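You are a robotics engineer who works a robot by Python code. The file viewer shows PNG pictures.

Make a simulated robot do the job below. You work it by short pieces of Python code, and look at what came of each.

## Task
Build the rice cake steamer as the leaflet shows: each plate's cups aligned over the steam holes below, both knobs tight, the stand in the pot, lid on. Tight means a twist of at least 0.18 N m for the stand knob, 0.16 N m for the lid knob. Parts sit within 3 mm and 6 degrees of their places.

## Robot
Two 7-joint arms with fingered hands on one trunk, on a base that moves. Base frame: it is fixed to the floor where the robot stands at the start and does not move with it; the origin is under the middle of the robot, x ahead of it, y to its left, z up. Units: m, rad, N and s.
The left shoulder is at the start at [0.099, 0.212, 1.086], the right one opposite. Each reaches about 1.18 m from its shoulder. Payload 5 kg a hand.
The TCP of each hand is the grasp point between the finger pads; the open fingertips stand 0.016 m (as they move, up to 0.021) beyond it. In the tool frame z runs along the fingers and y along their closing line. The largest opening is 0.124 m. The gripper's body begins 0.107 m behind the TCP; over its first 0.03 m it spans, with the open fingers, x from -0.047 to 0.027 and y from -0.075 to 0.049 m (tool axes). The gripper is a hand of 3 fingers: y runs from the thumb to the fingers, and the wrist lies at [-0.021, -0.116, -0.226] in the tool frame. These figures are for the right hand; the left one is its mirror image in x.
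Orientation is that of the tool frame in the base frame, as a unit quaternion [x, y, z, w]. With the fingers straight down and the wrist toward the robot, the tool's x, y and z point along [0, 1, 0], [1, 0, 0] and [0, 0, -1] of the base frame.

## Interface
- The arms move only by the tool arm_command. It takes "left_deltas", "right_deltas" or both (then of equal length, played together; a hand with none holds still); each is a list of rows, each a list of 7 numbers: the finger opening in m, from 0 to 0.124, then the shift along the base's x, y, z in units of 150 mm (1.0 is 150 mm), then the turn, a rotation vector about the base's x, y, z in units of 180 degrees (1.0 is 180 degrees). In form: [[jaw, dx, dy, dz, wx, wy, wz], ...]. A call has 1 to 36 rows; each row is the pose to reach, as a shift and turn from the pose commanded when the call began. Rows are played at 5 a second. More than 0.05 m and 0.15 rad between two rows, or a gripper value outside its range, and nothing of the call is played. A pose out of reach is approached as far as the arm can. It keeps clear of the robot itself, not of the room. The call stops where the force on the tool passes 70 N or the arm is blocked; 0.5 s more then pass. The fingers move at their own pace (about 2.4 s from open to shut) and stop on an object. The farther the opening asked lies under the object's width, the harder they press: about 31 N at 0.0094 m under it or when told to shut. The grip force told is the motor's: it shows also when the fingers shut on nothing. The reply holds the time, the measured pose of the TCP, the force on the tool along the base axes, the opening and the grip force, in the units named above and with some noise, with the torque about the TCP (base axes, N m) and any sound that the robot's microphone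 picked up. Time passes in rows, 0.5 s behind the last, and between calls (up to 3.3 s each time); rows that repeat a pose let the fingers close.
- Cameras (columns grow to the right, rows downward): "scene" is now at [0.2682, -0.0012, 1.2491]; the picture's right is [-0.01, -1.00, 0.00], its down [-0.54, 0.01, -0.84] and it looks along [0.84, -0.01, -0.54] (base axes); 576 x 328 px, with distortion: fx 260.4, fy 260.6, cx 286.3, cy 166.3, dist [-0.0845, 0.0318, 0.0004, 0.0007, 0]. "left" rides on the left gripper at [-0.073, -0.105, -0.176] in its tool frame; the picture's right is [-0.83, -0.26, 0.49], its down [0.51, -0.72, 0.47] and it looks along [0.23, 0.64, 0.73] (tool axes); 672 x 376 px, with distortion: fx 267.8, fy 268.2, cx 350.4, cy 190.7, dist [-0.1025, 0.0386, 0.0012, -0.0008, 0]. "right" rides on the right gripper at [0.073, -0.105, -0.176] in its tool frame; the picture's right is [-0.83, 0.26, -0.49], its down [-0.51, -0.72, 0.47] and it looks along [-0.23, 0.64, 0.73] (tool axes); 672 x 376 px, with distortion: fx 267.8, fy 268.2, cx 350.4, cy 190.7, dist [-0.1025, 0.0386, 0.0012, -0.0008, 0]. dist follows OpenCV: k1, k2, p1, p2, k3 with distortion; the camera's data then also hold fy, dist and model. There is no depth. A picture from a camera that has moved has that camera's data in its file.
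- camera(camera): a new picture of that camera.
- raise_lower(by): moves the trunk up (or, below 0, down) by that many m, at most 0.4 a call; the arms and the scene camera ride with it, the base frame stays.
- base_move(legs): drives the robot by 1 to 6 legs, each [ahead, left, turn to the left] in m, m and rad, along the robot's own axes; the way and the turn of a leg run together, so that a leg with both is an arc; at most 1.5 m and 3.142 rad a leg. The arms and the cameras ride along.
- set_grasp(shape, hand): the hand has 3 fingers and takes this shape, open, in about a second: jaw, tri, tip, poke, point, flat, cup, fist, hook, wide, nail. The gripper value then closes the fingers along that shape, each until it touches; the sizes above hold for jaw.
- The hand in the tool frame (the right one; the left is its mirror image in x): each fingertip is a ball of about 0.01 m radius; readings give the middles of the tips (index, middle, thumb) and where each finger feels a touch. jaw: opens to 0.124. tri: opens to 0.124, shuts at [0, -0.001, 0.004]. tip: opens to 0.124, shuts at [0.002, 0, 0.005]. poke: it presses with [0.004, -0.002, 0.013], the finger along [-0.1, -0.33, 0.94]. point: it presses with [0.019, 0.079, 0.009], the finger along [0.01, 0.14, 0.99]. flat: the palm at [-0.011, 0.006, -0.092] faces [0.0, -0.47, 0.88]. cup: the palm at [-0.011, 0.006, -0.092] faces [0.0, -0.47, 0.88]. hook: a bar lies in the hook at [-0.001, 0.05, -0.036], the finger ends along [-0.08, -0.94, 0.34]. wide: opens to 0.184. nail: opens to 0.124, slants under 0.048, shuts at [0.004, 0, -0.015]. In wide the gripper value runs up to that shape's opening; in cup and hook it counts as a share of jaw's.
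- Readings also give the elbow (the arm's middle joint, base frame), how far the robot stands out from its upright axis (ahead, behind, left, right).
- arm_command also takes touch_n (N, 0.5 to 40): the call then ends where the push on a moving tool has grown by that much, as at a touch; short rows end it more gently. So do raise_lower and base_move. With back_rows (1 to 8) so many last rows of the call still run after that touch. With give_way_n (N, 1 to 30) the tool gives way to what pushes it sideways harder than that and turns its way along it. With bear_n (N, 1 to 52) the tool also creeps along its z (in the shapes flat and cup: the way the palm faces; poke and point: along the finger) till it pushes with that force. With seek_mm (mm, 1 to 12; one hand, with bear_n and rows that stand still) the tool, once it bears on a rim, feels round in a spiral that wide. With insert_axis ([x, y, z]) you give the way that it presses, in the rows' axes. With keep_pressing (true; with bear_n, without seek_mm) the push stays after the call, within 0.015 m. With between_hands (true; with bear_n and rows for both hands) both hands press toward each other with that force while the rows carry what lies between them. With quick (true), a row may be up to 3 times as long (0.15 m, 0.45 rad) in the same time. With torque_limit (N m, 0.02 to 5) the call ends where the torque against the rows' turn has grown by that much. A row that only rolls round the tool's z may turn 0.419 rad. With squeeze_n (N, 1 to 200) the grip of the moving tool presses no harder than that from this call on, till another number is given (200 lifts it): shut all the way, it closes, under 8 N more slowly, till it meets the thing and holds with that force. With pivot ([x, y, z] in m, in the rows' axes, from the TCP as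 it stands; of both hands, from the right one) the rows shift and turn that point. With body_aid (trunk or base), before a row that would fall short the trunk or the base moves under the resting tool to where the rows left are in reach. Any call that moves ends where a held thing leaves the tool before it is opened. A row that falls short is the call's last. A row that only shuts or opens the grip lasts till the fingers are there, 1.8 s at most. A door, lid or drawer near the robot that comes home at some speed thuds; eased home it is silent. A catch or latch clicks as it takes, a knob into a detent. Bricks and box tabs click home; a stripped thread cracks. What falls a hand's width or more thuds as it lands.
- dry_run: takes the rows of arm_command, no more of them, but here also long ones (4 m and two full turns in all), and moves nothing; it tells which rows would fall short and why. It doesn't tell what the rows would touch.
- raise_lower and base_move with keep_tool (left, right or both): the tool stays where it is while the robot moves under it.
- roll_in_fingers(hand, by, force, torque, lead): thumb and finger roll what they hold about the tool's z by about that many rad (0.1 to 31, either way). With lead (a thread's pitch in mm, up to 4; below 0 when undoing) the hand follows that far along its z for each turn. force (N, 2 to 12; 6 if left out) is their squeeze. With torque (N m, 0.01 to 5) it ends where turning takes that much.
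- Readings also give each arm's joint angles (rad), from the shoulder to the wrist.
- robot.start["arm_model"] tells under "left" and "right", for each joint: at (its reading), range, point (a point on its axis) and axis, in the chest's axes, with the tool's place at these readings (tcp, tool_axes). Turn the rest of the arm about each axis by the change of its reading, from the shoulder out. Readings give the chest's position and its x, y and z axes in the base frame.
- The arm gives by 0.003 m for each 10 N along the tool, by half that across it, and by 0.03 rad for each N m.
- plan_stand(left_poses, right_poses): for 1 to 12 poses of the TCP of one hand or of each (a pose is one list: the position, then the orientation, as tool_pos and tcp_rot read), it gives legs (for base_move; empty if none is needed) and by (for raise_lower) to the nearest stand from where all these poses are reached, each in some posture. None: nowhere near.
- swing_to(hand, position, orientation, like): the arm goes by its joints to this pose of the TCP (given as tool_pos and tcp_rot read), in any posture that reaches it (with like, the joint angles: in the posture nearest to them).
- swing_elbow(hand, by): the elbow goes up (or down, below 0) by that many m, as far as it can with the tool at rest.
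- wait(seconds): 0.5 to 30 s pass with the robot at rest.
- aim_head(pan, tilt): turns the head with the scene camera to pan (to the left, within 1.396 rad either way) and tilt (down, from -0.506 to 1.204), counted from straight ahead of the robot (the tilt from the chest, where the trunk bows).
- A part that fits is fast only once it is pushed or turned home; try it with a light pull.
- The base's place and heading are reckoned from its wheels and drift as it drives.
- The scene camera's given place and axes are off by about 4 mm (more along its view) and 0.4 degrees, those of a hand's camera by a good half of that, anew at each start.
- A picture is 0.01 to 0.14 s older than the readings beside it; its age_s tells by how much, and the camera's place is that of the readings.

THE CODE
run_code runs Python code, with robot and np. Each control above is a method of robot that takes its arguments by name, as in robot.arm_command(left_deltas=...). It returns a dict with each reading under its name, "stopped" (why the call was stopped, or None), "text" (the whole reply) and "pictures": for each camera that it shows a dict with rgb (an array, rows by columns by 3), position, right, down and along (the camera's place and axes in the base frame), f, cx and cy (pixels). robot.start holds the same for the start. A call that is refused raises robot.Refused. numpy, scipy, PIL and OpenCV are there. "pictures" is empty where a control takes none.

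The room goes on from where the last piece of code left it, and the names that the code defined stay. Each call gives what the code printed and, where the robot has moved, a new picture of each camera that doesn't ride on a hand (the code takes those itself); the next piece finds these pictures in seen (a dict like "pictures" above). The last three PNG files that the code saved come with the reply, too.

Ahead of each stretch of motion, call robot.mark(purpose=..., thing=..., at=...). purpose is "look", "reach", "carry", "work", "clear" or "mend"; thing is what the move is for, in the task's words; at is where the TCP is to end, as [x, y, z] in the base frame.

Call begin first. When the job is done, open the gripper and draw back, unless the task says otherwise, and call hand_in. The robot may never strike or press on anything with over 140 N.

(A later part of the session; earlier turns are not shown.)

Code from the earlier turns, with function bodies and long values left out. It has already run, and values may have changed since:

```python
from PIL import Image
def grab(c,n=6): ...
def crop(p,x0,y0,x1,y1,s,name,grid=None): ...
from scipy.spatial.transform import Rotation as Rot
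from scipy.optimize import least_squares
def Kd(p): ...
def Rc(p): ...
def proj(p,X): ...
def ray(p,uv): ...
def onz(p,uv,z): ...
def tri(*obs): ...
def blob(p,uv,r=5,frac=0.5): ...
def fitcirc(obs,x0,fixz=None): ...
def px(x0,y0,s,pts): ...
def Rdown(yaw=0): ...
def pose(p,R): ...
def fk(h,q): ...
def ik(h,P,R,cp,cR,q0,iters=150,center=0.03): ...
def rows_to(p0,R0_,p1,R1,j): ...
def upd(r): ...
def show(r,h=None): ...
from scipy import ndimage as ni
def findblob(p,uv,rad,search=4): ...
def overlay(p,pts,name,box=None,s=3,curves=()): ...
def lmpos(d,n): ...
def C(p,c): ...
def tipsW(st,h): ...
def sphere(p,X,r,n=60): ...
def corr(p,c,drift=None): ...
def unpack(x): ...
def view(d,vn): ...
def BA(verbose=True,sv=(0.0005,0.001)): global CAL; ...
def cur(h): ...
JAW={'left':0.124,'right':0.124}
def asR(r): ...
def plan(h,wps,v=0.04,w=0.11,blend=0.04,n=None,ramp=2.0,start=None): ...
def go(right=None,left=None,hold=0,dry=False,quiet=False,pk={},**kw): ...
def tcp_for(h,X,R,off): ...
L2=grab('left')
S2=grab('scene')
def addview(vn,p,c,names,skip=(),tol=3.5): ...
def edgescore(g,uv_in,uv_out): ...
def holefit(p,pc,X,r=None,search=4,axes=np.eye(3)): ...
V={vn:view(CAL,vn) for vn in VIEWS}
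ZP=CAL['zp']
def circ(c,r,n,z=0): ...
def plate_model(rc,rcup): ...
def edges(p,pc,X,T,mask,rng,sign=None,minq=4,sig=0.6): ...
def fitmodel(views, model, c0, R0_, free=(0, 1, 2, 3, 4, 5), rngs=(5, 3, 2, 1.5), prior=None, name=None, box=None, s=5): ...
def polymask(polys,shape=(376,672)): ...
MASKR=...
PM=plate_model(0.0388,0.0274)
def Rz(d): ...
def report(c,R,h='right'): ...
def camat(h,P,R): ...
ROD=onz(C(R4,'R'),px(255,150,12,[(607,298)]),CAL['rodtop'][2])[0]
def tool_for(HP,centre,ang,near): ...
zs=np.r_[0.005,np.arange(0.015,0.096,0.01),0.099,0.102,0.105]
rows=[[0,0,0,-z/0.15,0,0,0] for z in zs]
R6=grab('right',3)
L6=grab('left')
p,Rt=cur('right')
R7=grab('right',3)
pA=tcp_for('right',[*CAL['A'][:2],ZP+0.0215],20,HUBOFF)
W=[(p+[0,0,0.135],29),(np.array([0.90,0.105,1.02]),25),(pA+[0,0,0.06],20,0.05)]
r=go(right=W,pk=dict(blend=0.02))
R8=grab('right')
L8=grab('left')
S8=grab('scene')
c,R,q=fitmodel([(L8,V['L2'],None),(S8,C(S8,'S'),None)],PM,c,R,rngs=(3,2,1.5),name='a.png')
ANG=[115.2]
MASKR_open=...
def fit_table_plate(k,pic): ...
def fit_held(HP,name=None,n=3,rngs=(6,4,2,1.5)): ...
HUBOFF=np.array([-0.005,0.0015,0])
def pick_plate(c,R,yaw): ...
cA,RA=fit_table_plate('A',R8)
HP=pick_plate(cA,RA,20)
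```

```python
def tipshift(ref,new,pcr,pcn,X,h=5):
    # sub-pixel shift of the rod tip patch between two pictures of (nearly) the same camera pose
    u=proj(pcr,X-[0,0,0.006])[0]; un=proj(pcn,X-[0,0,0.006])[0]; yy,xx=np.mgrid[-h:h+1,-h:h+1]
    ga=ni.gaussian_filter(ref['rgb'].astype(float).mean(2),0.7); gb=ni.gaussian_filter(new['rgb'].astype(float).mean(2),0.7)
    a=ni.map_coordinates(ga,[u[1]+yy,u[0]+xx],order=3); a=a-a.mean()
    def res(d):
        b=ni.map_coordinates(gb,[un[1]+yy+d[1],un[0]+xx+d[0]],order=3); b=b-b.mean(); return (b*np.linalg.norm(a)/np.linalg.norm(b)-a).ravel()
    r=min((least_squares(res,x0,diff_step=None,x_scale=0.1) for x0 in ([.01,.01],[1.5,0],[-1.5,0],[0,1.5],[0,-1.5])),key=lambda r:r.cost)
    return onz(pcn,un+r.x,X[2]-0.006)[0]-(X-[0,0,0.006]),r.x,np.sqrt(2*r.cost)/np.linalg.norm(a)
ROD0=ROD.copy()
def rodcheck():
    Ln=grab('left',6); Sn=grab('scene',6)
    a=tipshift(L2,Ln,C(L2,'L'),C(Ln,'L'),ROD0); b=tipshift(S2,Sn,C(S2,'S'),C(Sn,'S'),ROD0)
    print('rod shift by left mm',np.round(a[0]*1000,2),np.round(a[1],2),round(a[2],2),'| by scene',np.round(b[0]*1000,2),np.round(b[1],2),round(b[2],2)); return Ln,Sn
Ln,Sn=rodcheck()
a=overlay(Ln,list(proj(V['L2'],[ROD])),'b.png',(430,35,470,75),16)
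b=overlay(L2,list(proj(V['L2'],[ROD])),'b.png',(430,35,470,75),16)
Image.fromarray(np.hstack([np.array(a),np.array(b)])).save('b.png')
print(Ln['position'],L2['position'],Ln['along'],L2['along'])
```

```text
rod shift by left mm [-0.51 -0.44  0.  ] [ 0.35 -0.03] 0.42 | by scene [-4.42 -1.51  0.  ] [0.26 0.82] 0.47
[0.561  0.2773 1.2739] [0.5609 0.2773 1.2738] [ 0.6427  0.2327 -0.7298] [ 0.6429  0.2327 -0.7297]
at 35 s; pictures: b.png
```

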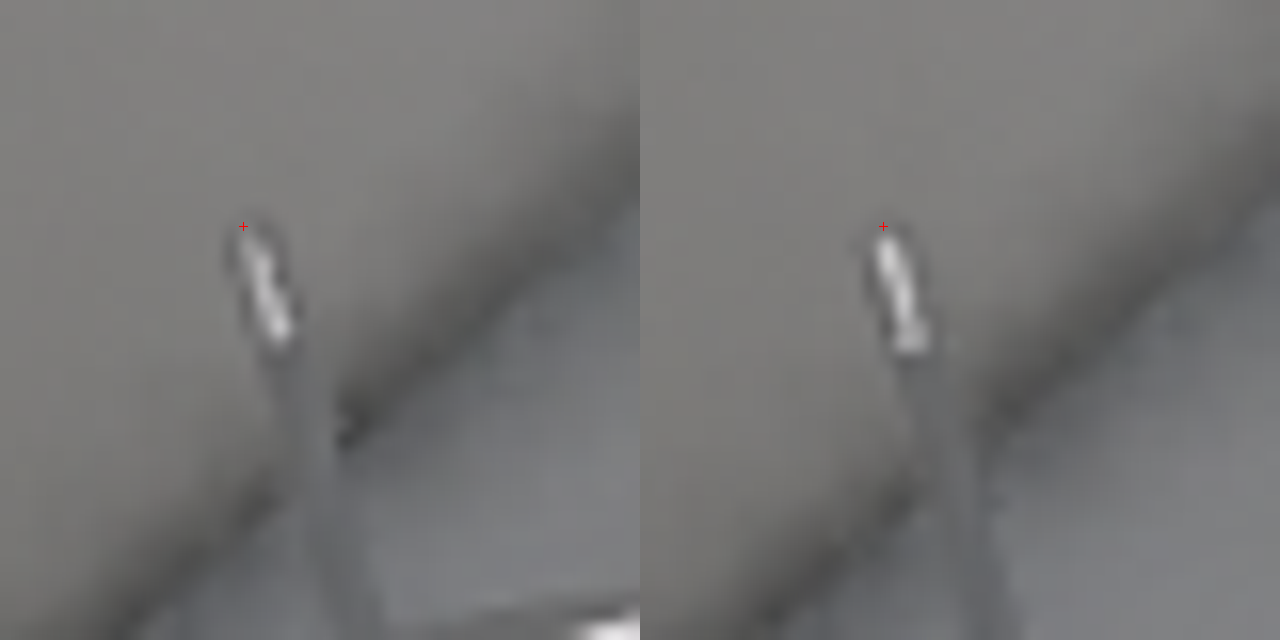

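```python
ROD=np.array([1.0075,0.1069,0.9653])
TH=(ANG[-1]+60)%120
p,Rt=cur('right')
P1,Rt1=tool_for(HP,[ROD[0],ROD[1],ROD[2]+0.024],TH,30); P2=P1-[0,0,0.016]
W=[(p+[0,0,0.04],None),(np.array([0.86,0.085,1.005]),26),(P1,Rt1),(P2,Rt1)]
go(right=W,dry=True,pk=dict(v=0.03,blend=0.01))
robot.mark(purpose='carry',thing='second plate',at=[1.002,0.113,0.897])
r=go(right=W,pk=dict(v=0.03,blend=0.01))
HP,c,R,pic=fit_held(HP,'a.png')
```

```text
14 rows every row is in reach
right fingertips at the last pose, as now bent (base frame): [[1.006, 0.124, 0.99], [1.025, 0.106, 0.989], [0.991, 0.105, 0.991]]
t 38.5 stopped None
right [1.006, 0.1112, 0.9924] rpy [-0.   0.3 33.5] F [-0.3, 0.3, -0.5] T [0.01, -0.02, 0.0] w 0.0046 g 12.4 
   q [1.936, 0.187, -1.215, 1.342, -2.124, 1.272, -2.639] el [0.6926, -0.3268, 1.1121] tips [[0.0096, 0.0045, 0.0042], [-0.0158, 0.0142, 0.0051], [0.0011, -0.0129, 0.0026]]
  >> right_touch: [[0.0, 0.0034, 0.0045], [-0.0115, 0.0095, 0.0045], [-0.002, -0.0043, 0.0037]]
  >> right joints allow a turn about the tool's z of: [2.094, -0.175]
centre [1.0101 0.1056 0.9724] in tool [-0.0069  0.0004  0.02  ] angle 46.0 lean x,y deg [ 2.92 -0.71]
   fit (np.int64(180), 0.16) from rod mm [ 2.6 -1.3  7.1]
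at 39 s; pictures: scene, a.png
```

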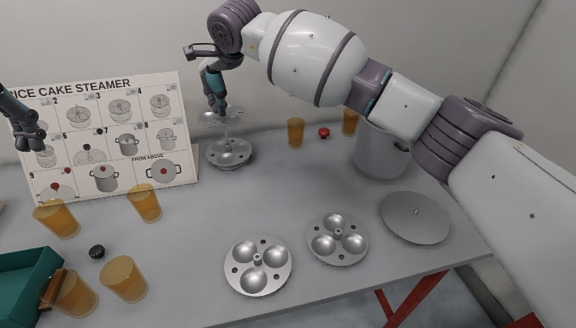

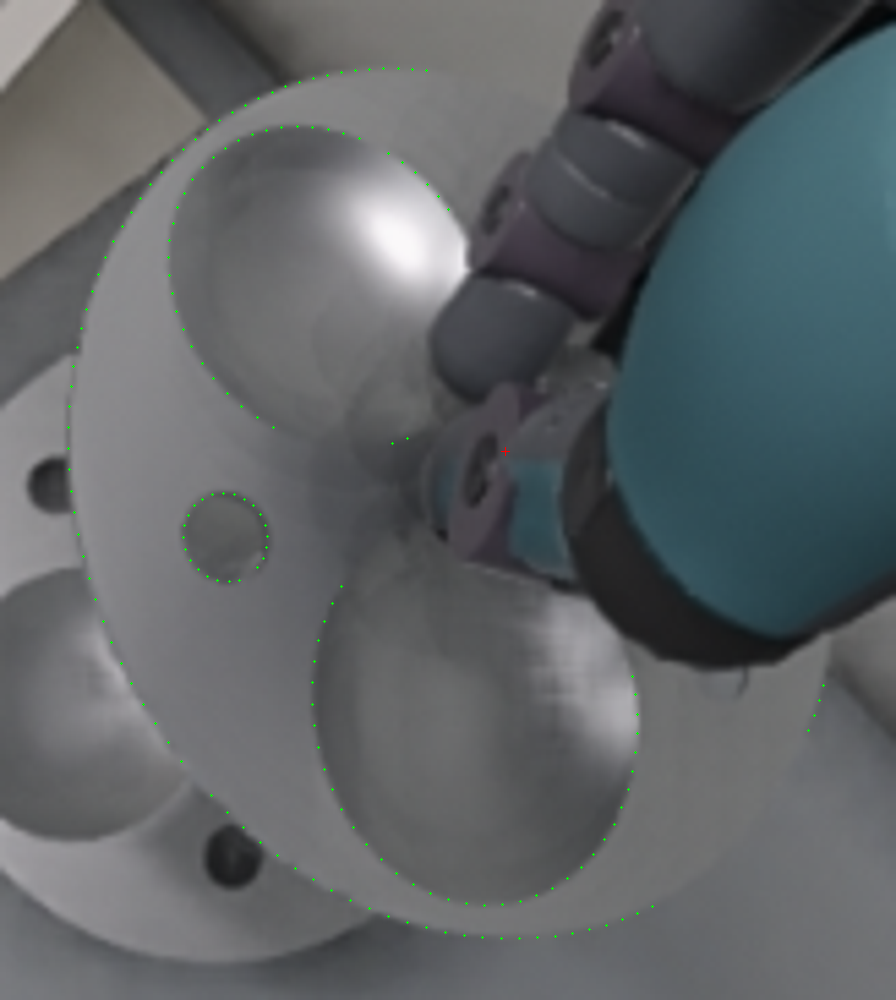

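```python
P1,Rt1=tool_for(HP,[ROD[0],ROD[1],ROD[2]+0.006],TH-1,40)
go(right=[(P1,Rt1)],pk=dict(n=3),dry=True)
r=go(right=[(P1,Rt1)],pk=dict(n=3))
HP,c,R,pic=fit_held(HP)
def enter(c,depth=0.019,touch=2.5):
    d=ROD-c; z0=c[2]-ROD[2]
    rows=[[0,d[0]/0.15,d[1]/0.15,-z/0.15,0,0,0] for z in np.r_[0.001,z0-0.003,z0-0.001,z0+0.001,z0+0.003,z0+0.006,z0+0.009,z0+0.012]]
    r=upd(robot.arm_command(right_deltas=rows,touch_n=touch)); show(r,'right'); return r
if np.linalg.norm((ROD-c)[:2])<0.002 and np.degrees(np.linalg.norm(R.apply([0,0,1])[:2]))<2.5:
    r=enter(c); HP,c,R,pic=fit_held(HP,'a.png')
```

```text
3 rows every row is in reach
right fingertips at the last pose, as now bent (base frame): [[0.998, 0.123, 0.989], [1.021, 0.11, 0.989], [0.989, 0.105, 0.99]]
t 39.5 stopped None
right [1.0003, 0.1118, 0.9933] rpy [-1.9 -2.2 41.5] F [-0.2, 0.4, -1.3] T [-0.02, -0.02, 0.01] w 0.0049 g 12.4 
   q [1.915, 0.209, -1.199, 1.379, -2.103, 1.218, -2.779] el [0.6871, -0.3399, 1.1024] tips [[0.0096, 0.0045, 0.0042], [-0.0158, 0.0142, 0.0051], [0.0011, -0.0129, 0.0026]]
  >> right_touch: [[0.0006, 0.0039, 0.0047], [-0.012, 0.0093, 0.004], [-0.0018, -0.0054, 0.0039]]
  >> right joints allow a turn about the tool's z of: [2.443, -0.175]
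centre [1.0061 0.1084 0.9717] in tool [-0.0057  0.0012  0.0218] angle 53.8 lean x,y deg [-0.04 -0.53]
   fit (np.int64(184), 0.14) from rod mm [-1.4  1.5  6.4]
at 40 s; pictures: scene
```

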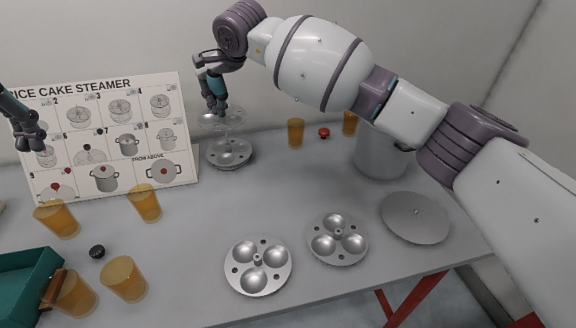

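```python
def CL(p): return corr(p,CAL['L']+CAL['vL2'])
def fit_held2(HP,name=None,rngs=(5,3,2,1.5)):
    pic=grab('right',5); pl=grab('left',6); p,Rt=cur('right')
    c,R,q=fitmodel([(pic,C(pic,'R'),MASKR)],PM,p+Rt.apply(HP[0]),Rt*HP[1],rngs=rngs); print('   right only, from rod mm',np.round((c-ROD)*1000,1),q)
    c,R,q=fitmodel([(pl,CL(pl),None),(pic,C(pic,'R'),MASKR)],PM,c,R,rngs=(2,1.5,1.2),name=name); report(c,R); print('   both',q,'from rod mm',np.round((c-ROD)*1000,1))
    return (Rt.inv().apply(c-p),Rt.inv()*R),c,R,pic
HP,c,R,pic=fit_held2(HP,'a.png')
HP,c,R,pic=fit_held2(HP)
```

```text
right only, from rod mm [-1.4  1.5  6.4] (np.int64(183), 0.14)
centre [1.0062 0.1084 0.9715] in tool [-0.0057  0.0013  0.022 ] angle 53.8 lean x,y deg [-0.07 -0.59]
   both (np.int64(386), 0.15) from rod mm [-1.3  1.5  6.2]
   right only, from rod mm [-1.4  1.5  6.4] (np.int64(183), 0.14)
centre [1.0062 0.1084 0.9715] in tool [-0.0057  0.0013  0.022 ] angle 53.8 lean x,y deg [-0.06 -0.58]
   both (np.int64(387), 0.15) from rod mm [-1.3  1.5  6.2]
at 40 s; pictures: a.png
```

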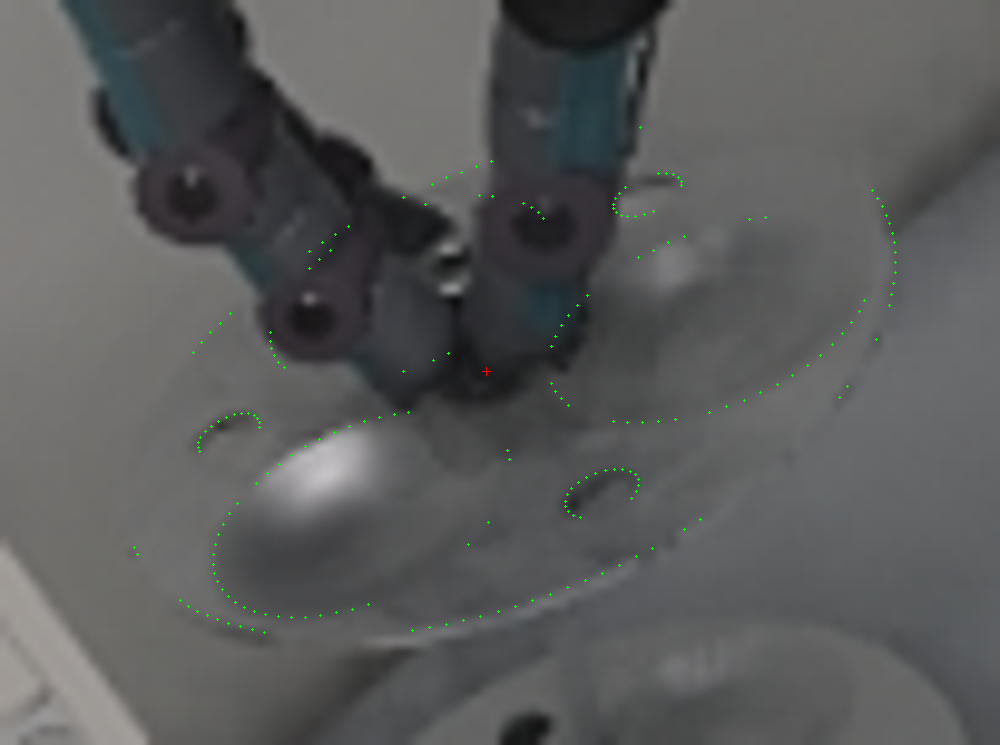

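```python
r=enter(c); HP,c,R,pic=fit_held(HP,'a.png')
```

```text
t 41.4 stopped None
right [1.0021, 0.1109, 0.9755] rpy [-1.8 -2.1 41.4] F [-0.4, 0.0, -1.3] T [-0.02, -0.02, -0.04] w 0.005 g 12.0 
   q [1.897, 0.215, -1.211, 1.377, -2.114, 1.199, -2.78] el [0.6823, -0.3414, 1.0945] tips [[0.008, 0.0064, 0.0038], [-0.0158, 0.0142, 0.0051], [-0.0002, -0.0124, 0.0026]]
  >> right_touch: [[0.0005, 0.0055, 0.0037], [-0.0115, 0.0086, 0.0055], [-0.0016, -0.0053, 0.0029]]
  >> right joints allow a turn about the tool's z of: [2.443, -0.175]
centre [1.0077 0.1072 0.9541] in tool [-0.0058  0.001   0.0217] angle 54.1 lean x,y deg [ 0.4 -0.6]
   fit (np.int64(185), 0.12) from rod mm [  0.2   0.3 -11.2]
at 41 s; pictures: scene, a.png
```

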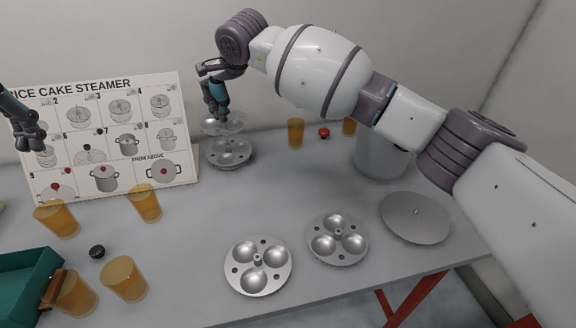

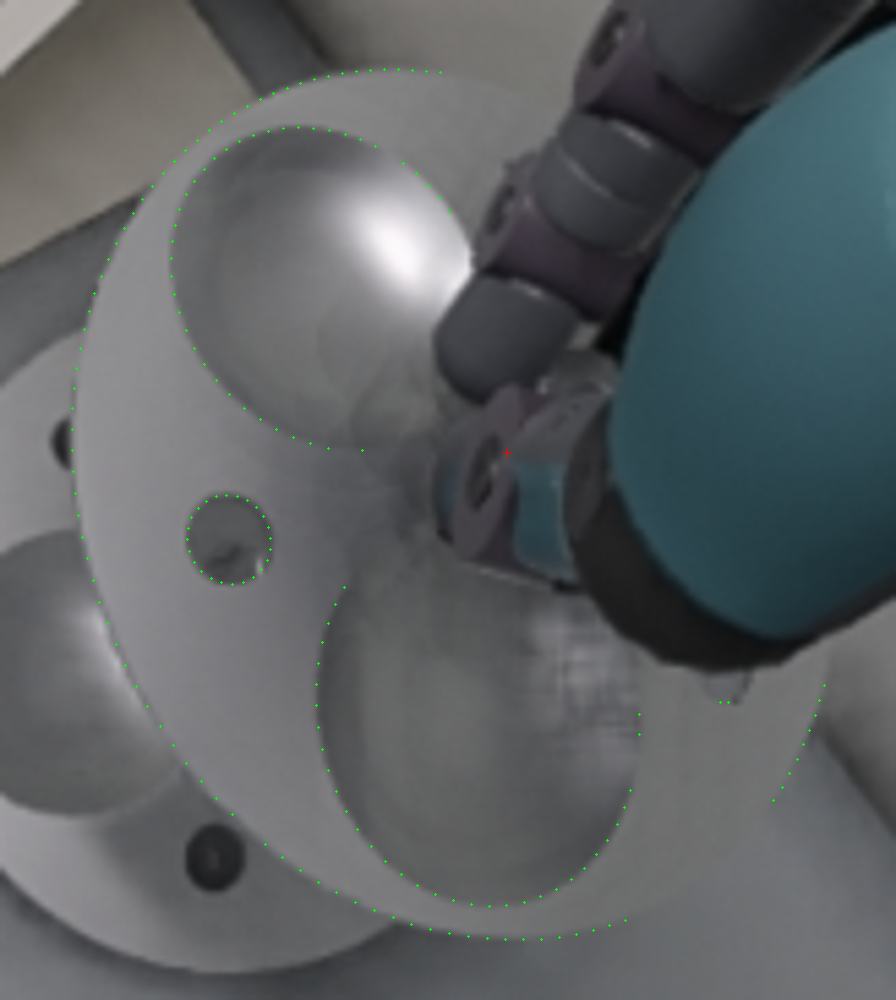

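```python
def slide(c,zseat,dyaw=0,comp=(0.0007,0.0012)):
    D=c[2]-zseat; zs=[z for z in np.arange(0.006,D-0.007,0.01)]+[D-0.005,D-0.002,D+0.001,D+0.003]
    p,Rt=cur('right'); rows=[]
    for z in zs:
        f=min(1,z/(D-0.005)); rows.append([0,comp[0]*z/0.1/0.15,comp[1]*z/0.1/0.15,-z/0.15,0,0,f*dyaw/180])
    r=upd(robot.arm_command(right_deltas=rows,touch_n=3.0,pivot=list(map(float,c-p)))); show(r,'right'); return r
r=slide(c,0.875,0.3); HP,c,R,pic=fit_held(HP,'a.png')
```

```text
t 45.6 stopped stopped in row 11 (right hand): the force on the tool changed by as much as was asked; the commanded pose now lies on the row's line, as far along as the tool got
right [1.0019, 0.1124, 0.8955] rpy [-1.8 -2.2 41.9] F [-0.4, -0.3, 0.8] T [0.01, -0.01, -0.01] w 0.0052 g 12.4 
   q [1.819, 0.216, -1.262, 1.36, -2.166, 1.103, -2.782] el [0.6739, -0.3456, 1.0577] tips [[0.008, 0.0064, 0.0038], [-0.0158, 0.0142, 0.0051], [-0.0012, -0.0126, 0.0029]]
  >> right_touch: [[0.0005, 0.0045, 0.0044], [-0.0117, 0.0091, 0.0045], [-0.0028, -0.0045, 0.003]]
  >> right joints allow a turn about the tool's z of: [2.443, -0.175]
  >> stopped in row 11 (right hand): the force on the tool changed by as much as was asked; the commanded pose now lies on the row's line, as far along as the tool got
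centre [1.0079 0.1084 0.8753] in tool [-0.0064  0.001   0.0205] angle 56.1 lean x,y deg [-0.12 -0.04]
   fit (np.int64(195), 0.14) from rod mm [  0.4   1.5 -90. ]
at 46 s; pictures: scene, a.png
```

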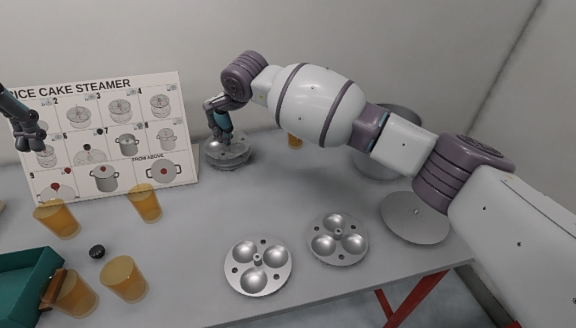

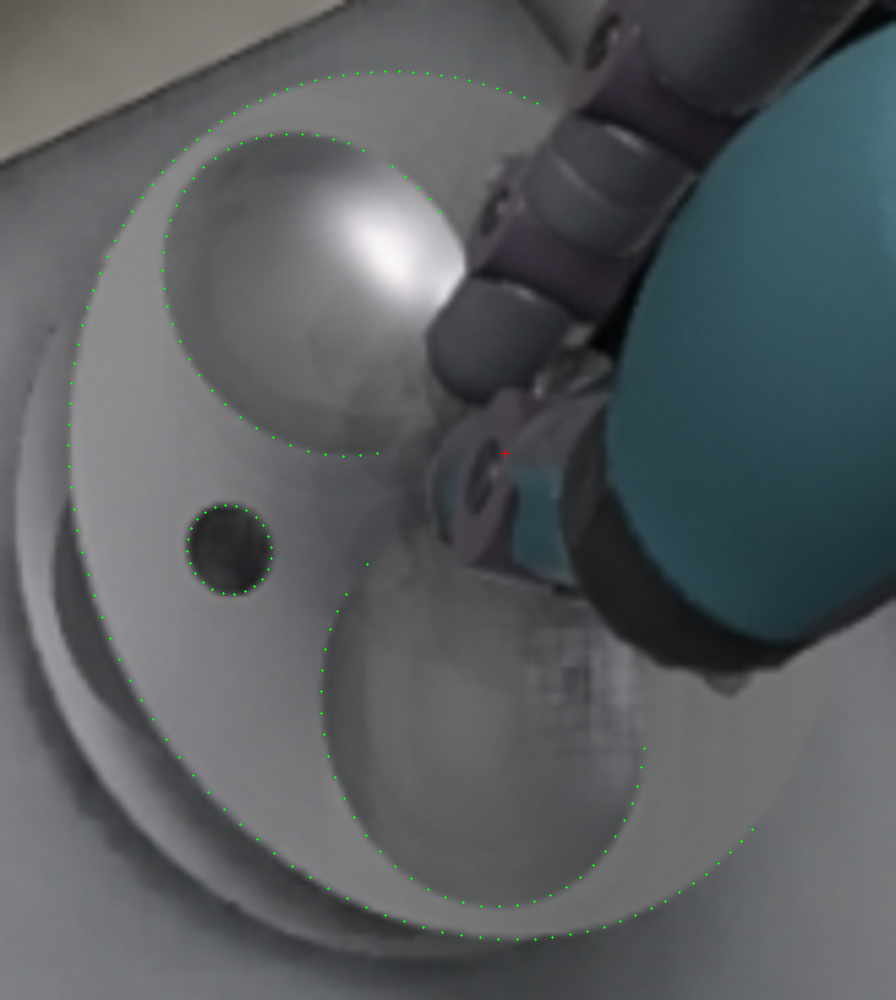

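```python
def hullmask(pc,c,R,r=0.072,base=None):
    m=polymask([proj(pc,c+R.apply(circ((0,0),r,90)[0]))]); return m if base is None else (m|base)
def release_and_check(c,R):
    r=upd(robot.arm_command(right_deltas=[[0.04,0,0,0,0,0,0]])); JAW['right']=0.04
    pic=grab('right',5); pc=C(pic,'R')
    c,R,q=fitmodel([(pic,pc,MASKR)],PM,c,R,rngs=(5,3,2,1.5)); print('top:',end=' '); report(c,R)
    c2,R2_,q=fitmodel([(pic,pc,hullmask(pc,c,R,base=MASKR))],PM,c-[0,0,0.0258],Rz(ANG[-1]),free=(0,1,5),rngs=(3,2,1.5),name='b.png'); print('below:',end=' '); report(c2,R2_); print(q)
    return c,R
def angof(R): xa=R.apply([1,0,0]); return np.degrees(np.arctan2(xa[1],xa[0]))%120
p,Rt=cur('right')
robot.mark(purpose='clear',thing='second plate',at=list(map(float,p+[0,0,0.11])))
c,R=release_and_check(c,R); ANG.append(angof(R)); CTOP=c
pB=tcp_for('right',[*CAL['B'][:2],ZP+0.0215],18,HUBOFF)
W=[(p+[0,0,0.112],None),(np.array([0.88,0.07,1.02]),32),(pB+[0,0,0.06],18,0.05)]
go(right=W,dry=True)
robot.mark(purpose='reach',thing='third plate',at=list(map(float,pB)))
r=go(right=W,pk=dict(blend=0.02))
R9=grab('right')
Image.fromarray(R9['rgb']).resize((1344,752),Image.LANCZOS).save('r.png')
cB,RB=fit_table_plate('B',R9)
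Ln,Sn=rodcheck()
```

```text
top: centre [1.0083 0.108  0.8752] in tool [-0.007   0.001   0.0202] angle 55.7 lean x,y deg [-0.25 -0.27]
below: centre [1.007  0.1071 0.8494] in tool [-0.006  -0.0016  0.0459] angle 115.2 lean x,y deg [0. 0.]
(np.int64(51), 0.1)
15 rows every row is in reach
right fingertips at the last pose, as now bent (base frame): [[0.673, 0.014, 0.909], [0.681, -0.009, 0.909], [0.618, -0.012, 0.912]]
t 50.8 stopped None
right [0.6469, -0.0019, 0.9146] rpy [-0.3  0.2 18.1] F [-0.5, -0.1, 0.6] T [-0.02, 0.03, 0.0] w 0.0492 g 0.1 
   q [1.752, 0.515, -1.358, 2.426, -2.414, 1.751, -1.761] el [0.6271, -0.4802, 1.0359] tips [[0.0094, 0.0343, 0.0052], [-0.0156, 0.0338, 0.0055], [-0.0002, -0.0343, 0.0034]]
  >> right joints allow a turn about the tool's z of: [5.061, -1.047]
table plate B shift mm [ 2.1786 -2.0279] (np.int64(284), 0.11)
centre [ 0.6527 -0.0086  0.8315] in tool [-0.0077  0.0038  0.0831] angle 110.9 lean x,y deg [0. 0.]
rod shift by left mm [0.17 0.57 0.  ] [-0.31  0.14] 0.28 | by scene [0.24 0.97 0.  ] [-0.33 -0.04] 0.29
at 51 s; pictures: scene, b.png, r.png
```

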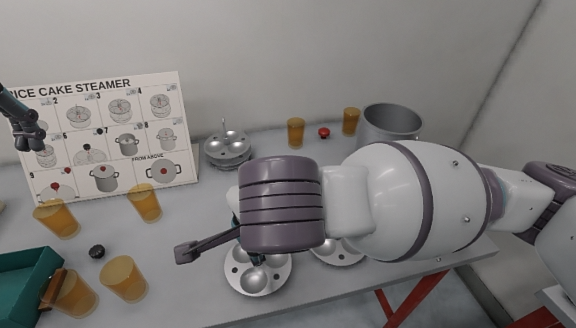

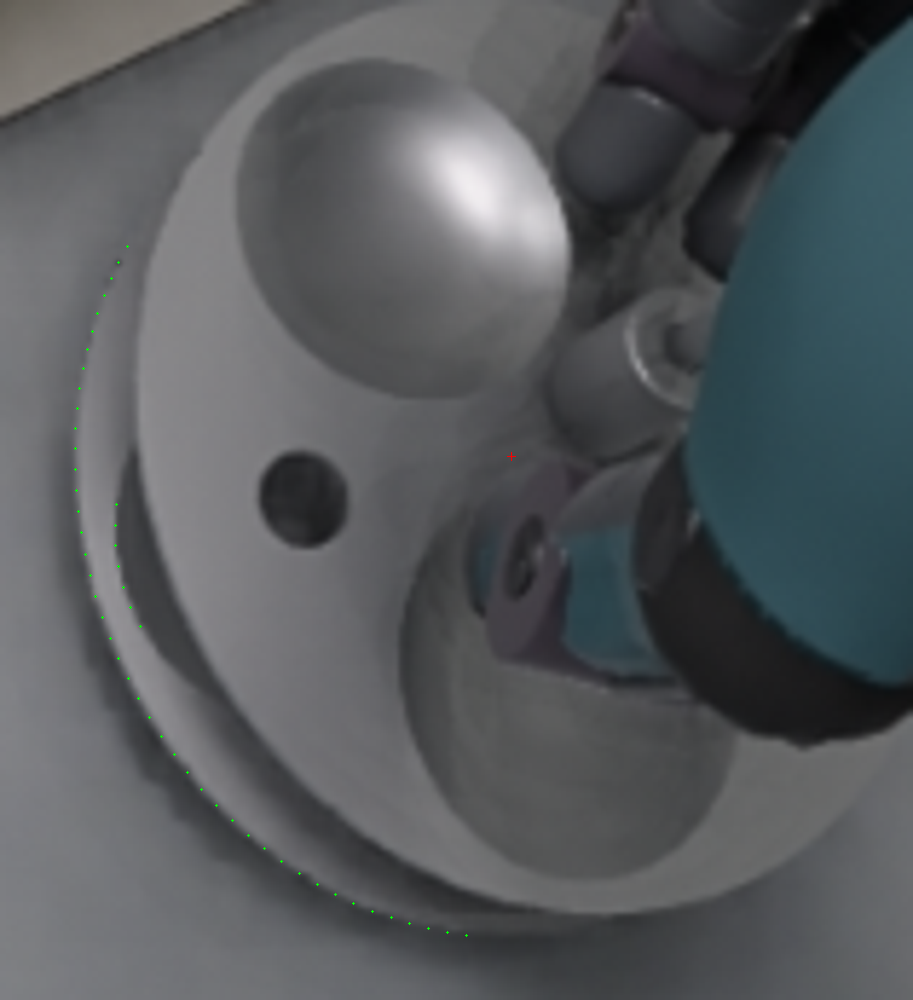

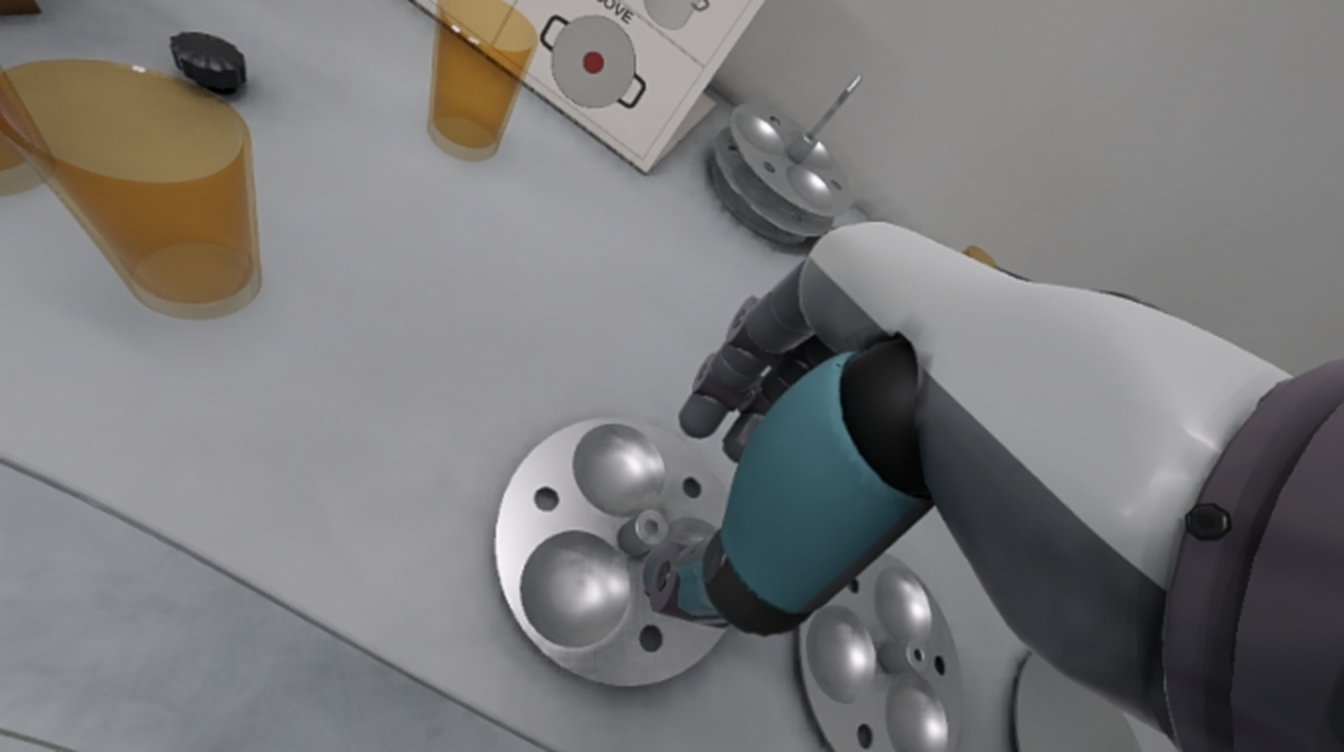

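```python
def pick_plate(c,R,yaw):
    P=tcp_for('right',[c[0],c[1],ZP+0.0215],yaw,HUBOFF)
    go(right=[(P,yaw,0.036)],pk=dict(v=0.025),quiet=True)
    r=upd(robot.arm_command(right_deltas=[[0.0,0,0,0,0,0,0]]*5,squeeze_n=12)); JAW['right']=0.0; show(r,'right')
    p,Rt=cur('right'); return fit_held((np.array([-0.007,0.001,p[2]-ZP]),Rt.inv()*R),rngs=(8,6,4,2,1.5))[0]
HP=pick_plate(cB,RB,18)
ROD=np.array([1.0082,0.1081,0.9653]); TH=115.4
p,Rt=cur('right')
P1,Rt1=tool_for(HP,[ROD[0],ROD[1],ROD[2]+0.024],TH,30); P2=P1-[0,0,0.016]
print((Rt1*Rdown(0).inv()).as_euler('xyz',degrees=True))
W=[(p+[0,0,0.04],None),(np.array([0.86,0.06,1.008]),Rt1),(P1,Rt1),(P2,Rt1)]
go(right=W,dry=True,pk=dict(v=0.033,blend=0.01))
```

```text
t 54.4 stopped None
right [0.6491, -0.0049, 0.8532] rpy [ 0.   0.2 18.2] F [0.3, 0.5, 0.4] T [0.03, 0.01, -0.01] w 0.0062 g 8.7 
   q [1.676, 0.552, -1.449, 2.4, -2.552, 1.663, -1.77] el [0.6057, -0.4963, 1.0095] tips [[0.0078, 0.0102, 0.0049], [-0.0148, 0.0123, 0.0052], [-0.0002, -0.0158, 0.0041]]
  >> left_mean force: [0.16, 0.02, 0.17]
  >> right_mean force: [0.14, 0.21, 0.0]
  >> right_touch: [[0.0038, 0.0051, 0.0045], [-0.0113, 0.0077, 0.0049], [-0.0026, -0.0077, 0.0042]]
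  >> right joints allow a turn about the tool's z of: [4.887, -1.047]
centre [ 0.6516 -0.0085  0.8309] in tool [-0.0042  0.0013  0.0223] angle 112.1 lean x,y deg [-0.4  -0.19]
   fit (np.int64(216), 0.11) from rod mm [-355.9 -115.4 -134.4]
[-0.0329  0.6019 21.5748]
16 rows every row is in reach
right fingertips at the last pose, as now bent (base frame): [[1.013, 0.123, 0.99], [1.024, 0.102, 0.99], [0.992, 0.106, 0.991]]
at 54 s; pictures: scene
```

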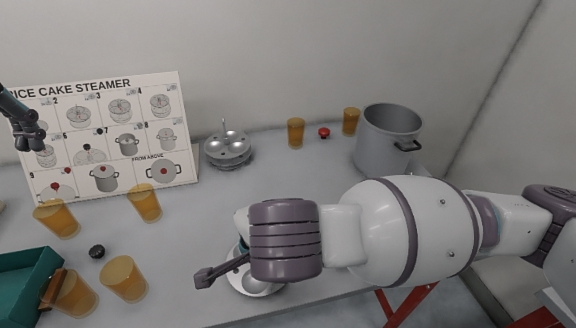

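```python
robot.mark(purpose='carry',thing='third plate',at=[1.005,0.112,0.922])
r=go(right=W,pk=dict(v=0.033,blend=0.01))
HP,c,R,pic=fit_held(HP,'a.png',n=5,rngs=(8,6,4,2,1.5))
```

```text
t 58.1 stopped None
right [1.005, 0.1104, 0.9979] rpy [-0.   0.7 21.2] F [0.4, 0.5, -1.2] T [0.06, 0.02, 0.02] w 0.0065 g 12.1 
   q [1.972, 0.173, -1.265, 1.36, -2.204, 1.347, -2.384] el [0.6925, -0.3252, 1.1255] tips [[0.0093, 0.0089, 0.0049], [-0.0159, 0.0131, 0.005], [-0.0003, -0.015, 0.0026]]
  >> right_touch: [[0.0024, 0.0052, 0.0044], [-0.0107, 0.0066, 0.0044], [-0.0024, -0.007, 0.0032]]
  >> right joints allow a turn about the tool's z of: [1.92, -0.524]
centre [1.0065 0.1067 0.9755] in tool [-0.004   0.0003  0.0224] angle 116.5 lean x,y deg [1.91 0.38]
   fit (np.int64(194), 0.13) from rod mm [-1.7 -1.4 10.2]
at 58 s; pictures: scene, a.png
```

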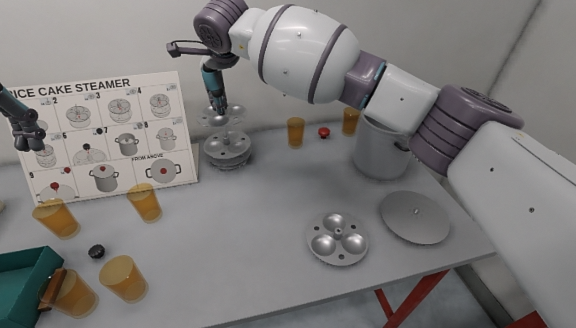

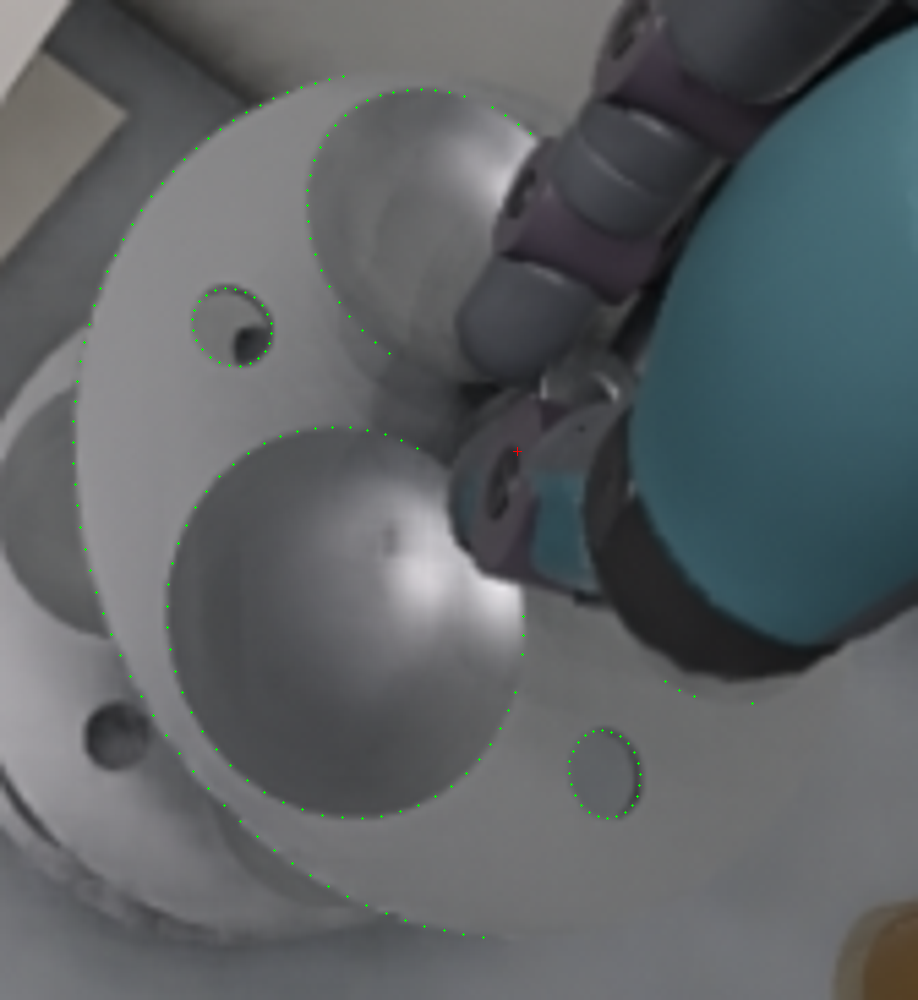

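```python
def put_on(c,R,TH,zseat,comp=(0.0004,0.0006)):
    p,Rt=cur('right'); d=ROD-c; z0=c[2]-ROD[2]
    best=min((Rz(TH+120*k)*R.inv() for k in range(3)),key=lambda D:D.magnitude()).as_rotvec()/np.pi
    D=c[2]-zseat; zs=[max(0.0005,(z0-0.005)/2),max(0.001,z0-0.005),z0-0.003,z0-0.001,z0+0.001,z0+0.003,z0+0.007]
    zs+=list(np.arange(z0+0.014,D-0.008,0.01))+[D-0.005,D-0.002,D+0.001,D+0.003]
    rows=[]
    for i,z in enumerate(zs):
        f=0.7 if i==0 else 1; k=max(0,z-z0)/0.1
        rows.append([0,(f*d[0]+comp[0]*k)/0.15,(f*d[1]+comp[1]*k)/0.15,-z/0.15,*(f*best)])
    r=upd(robot.arm_command(right_deltas=[list(map(float,x)) for x in rows],touch_n=2.5,pivot=list(map(float,c-p)))); show(r,'right'); return r
r=put_on(c,R,TH-0.7,0.901); HP,c,R,pic=fit_held(HP,'a.png')
```

```text
t 62.6 stopped stopped in row 16 (right hand): the force on the tool changed by as much as was asked; the commanded pose now lies on the row's line, as far along as the tool got
right [1.0081, 0.1138, 0.9237] rpy [-0.4 -1.4 19.5] F [0.2, 0.0, 1.7] T [0.0, 0.0, -0.03] w 0.0066 g 12.4 
   q [1.881, 0.183, -1.312, 1.377, -2.327, 1.267, -2.313] el [0.6832, -0.3276, 1.0829] tips [[0.0085, 0.0091, 0.004], [-0.0159, 0.0131, 0.005], [-0.0003, -0.015, 0.0026]]
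  >> right_touch: [[0.0027, 0.0052, 0.0044], [-0.0112, 0.007, 0.0042], [-0.0014, -0.0071, 0.0033]]
  >> right joints allow a turn about the tool's z of: [1.92, -0.524]
  >> stopped in row 16 (right hand): the force on the tool changed by as much as was asked; the commanded pose now lies on the row's line, as far along as the tool got
centre [1.0115 0.1085 0.9011] in tool [-0.006   0.0008  0.0227] angle 113.9 lean x,y deg [-0.08 -0.01]
   fit (np.int64(219), 0.11) from rod mm [  3.3   0.4 -64.2]
at 63 s; pictures: scene, a.png
```

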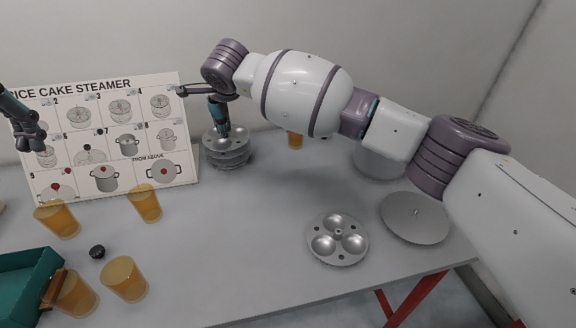

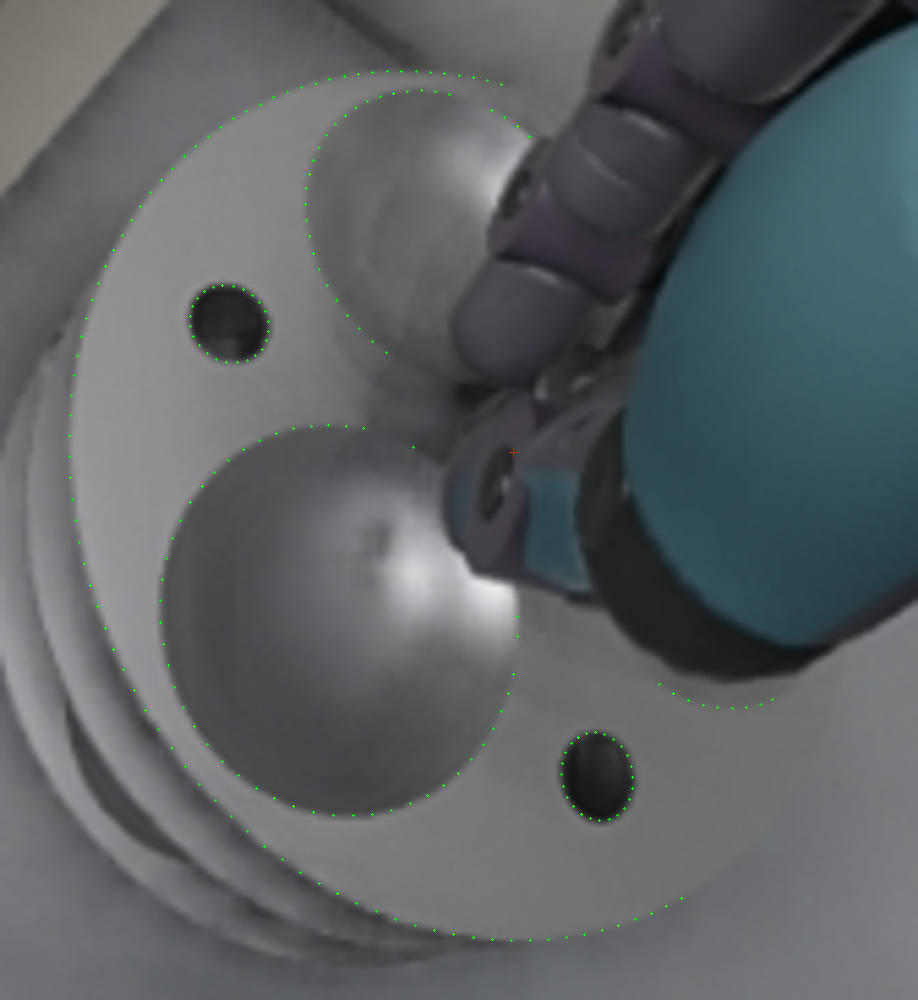

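```python
p,Rt=cur('right')
r=upd(robot.arm_command(right_deltas=[[0,0,0,0.0003/0.15,0,0,1.5/180]],pivot=list(map(float,c-p))))
robot.mark(purpose='clear',thing='third plate',at=list(map(float,p+[0,0,0.085])))
c,R=release_and_check(c,Rz(1.5)*R); ANG.append(angof(R)); CTOP=c
p,Rt=cur('right')
pC=tcp_for('right',[*CAL['C'][:2],ZP+0.0215],22,HUBOFF)
W=[(p+[0,0,0.085],None),(np.array([0.90,0.02,1.02]),22),(pC+[0,0,0.06],22,0.045)]
go(right=W,dry=True)
robot.mark(purpose='reach',thing='fourth plate',at=list(map(float,pC)))
r=go(right=W,pk=dict(blend=0.02))
R10=grab('right')
Image.fromarray(R10['rgb']).resize((1344,752),Image.LANCZOS).save('r.png')
cC,RC=fit_table_plate('C',R10)
Ln,Sn=rodcheck(); print(ANG)
```

```text
top: centre [1.0107 0.1085 0.9013] in tool [-0.0059  0.      0.0223] angle 115.4 lean x,y deg [-0.02 -0.15]
below: centre [1.0101 0.1082 0.8755] in tool [-0.0059 -0.0013  0.0481] angle 51.7 lean x,y deg [0. 0.]
(np.int64(37), 0.12)
16 rows every row is in reach
right fingertips at the last pose, as now bent (base frame): [[0.732, -0.158, 0.907], [0.742, -0.181, 0.907], [0.679, -0.189, 0.909]]
t 68.2 stopped None
right [0.7076, -0.1796, 0.9132] rpy [-0.3 -0.2 21.9] F [1.1, 0.3, -0.4] T [-0.01, 0.04, -0.01] w 0.0452 g 0.1 
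   q [1.677, 1.011, -1.218, 2.423, -2.274, 1.354, -2.157] el [0.4792, -0.6637, 1.0763] tips [[0.0081, 0.0322, 0.005], [-0.0159, 0.0318, 0.0049], [-0.0018, -0.0333, 0.0032]]
  >> right joints allow a turn about the tool's z of: [5.411, -0.524]
table plate C shift mm [ 0.9387 -0.7066] (np.int64(261), 0.21)
centre [ 0.7127 -0.1817  0.8315] in tool [-0.0034  0.0036  0.0817] angle 62.1 lean x,y deg [0. 0.]
rod shift by left mm [2.09 0.81 0.  ] [-0.95 -0.17] 0.24 | by scene [1.26 0.9  0.  ] [-0.24 -0.23] 0.44
[115.2, np.float64(55.685682376311554), np.float64(115.36097023625554)]
at 68 s; pictures: scene, b.png, r.png
```

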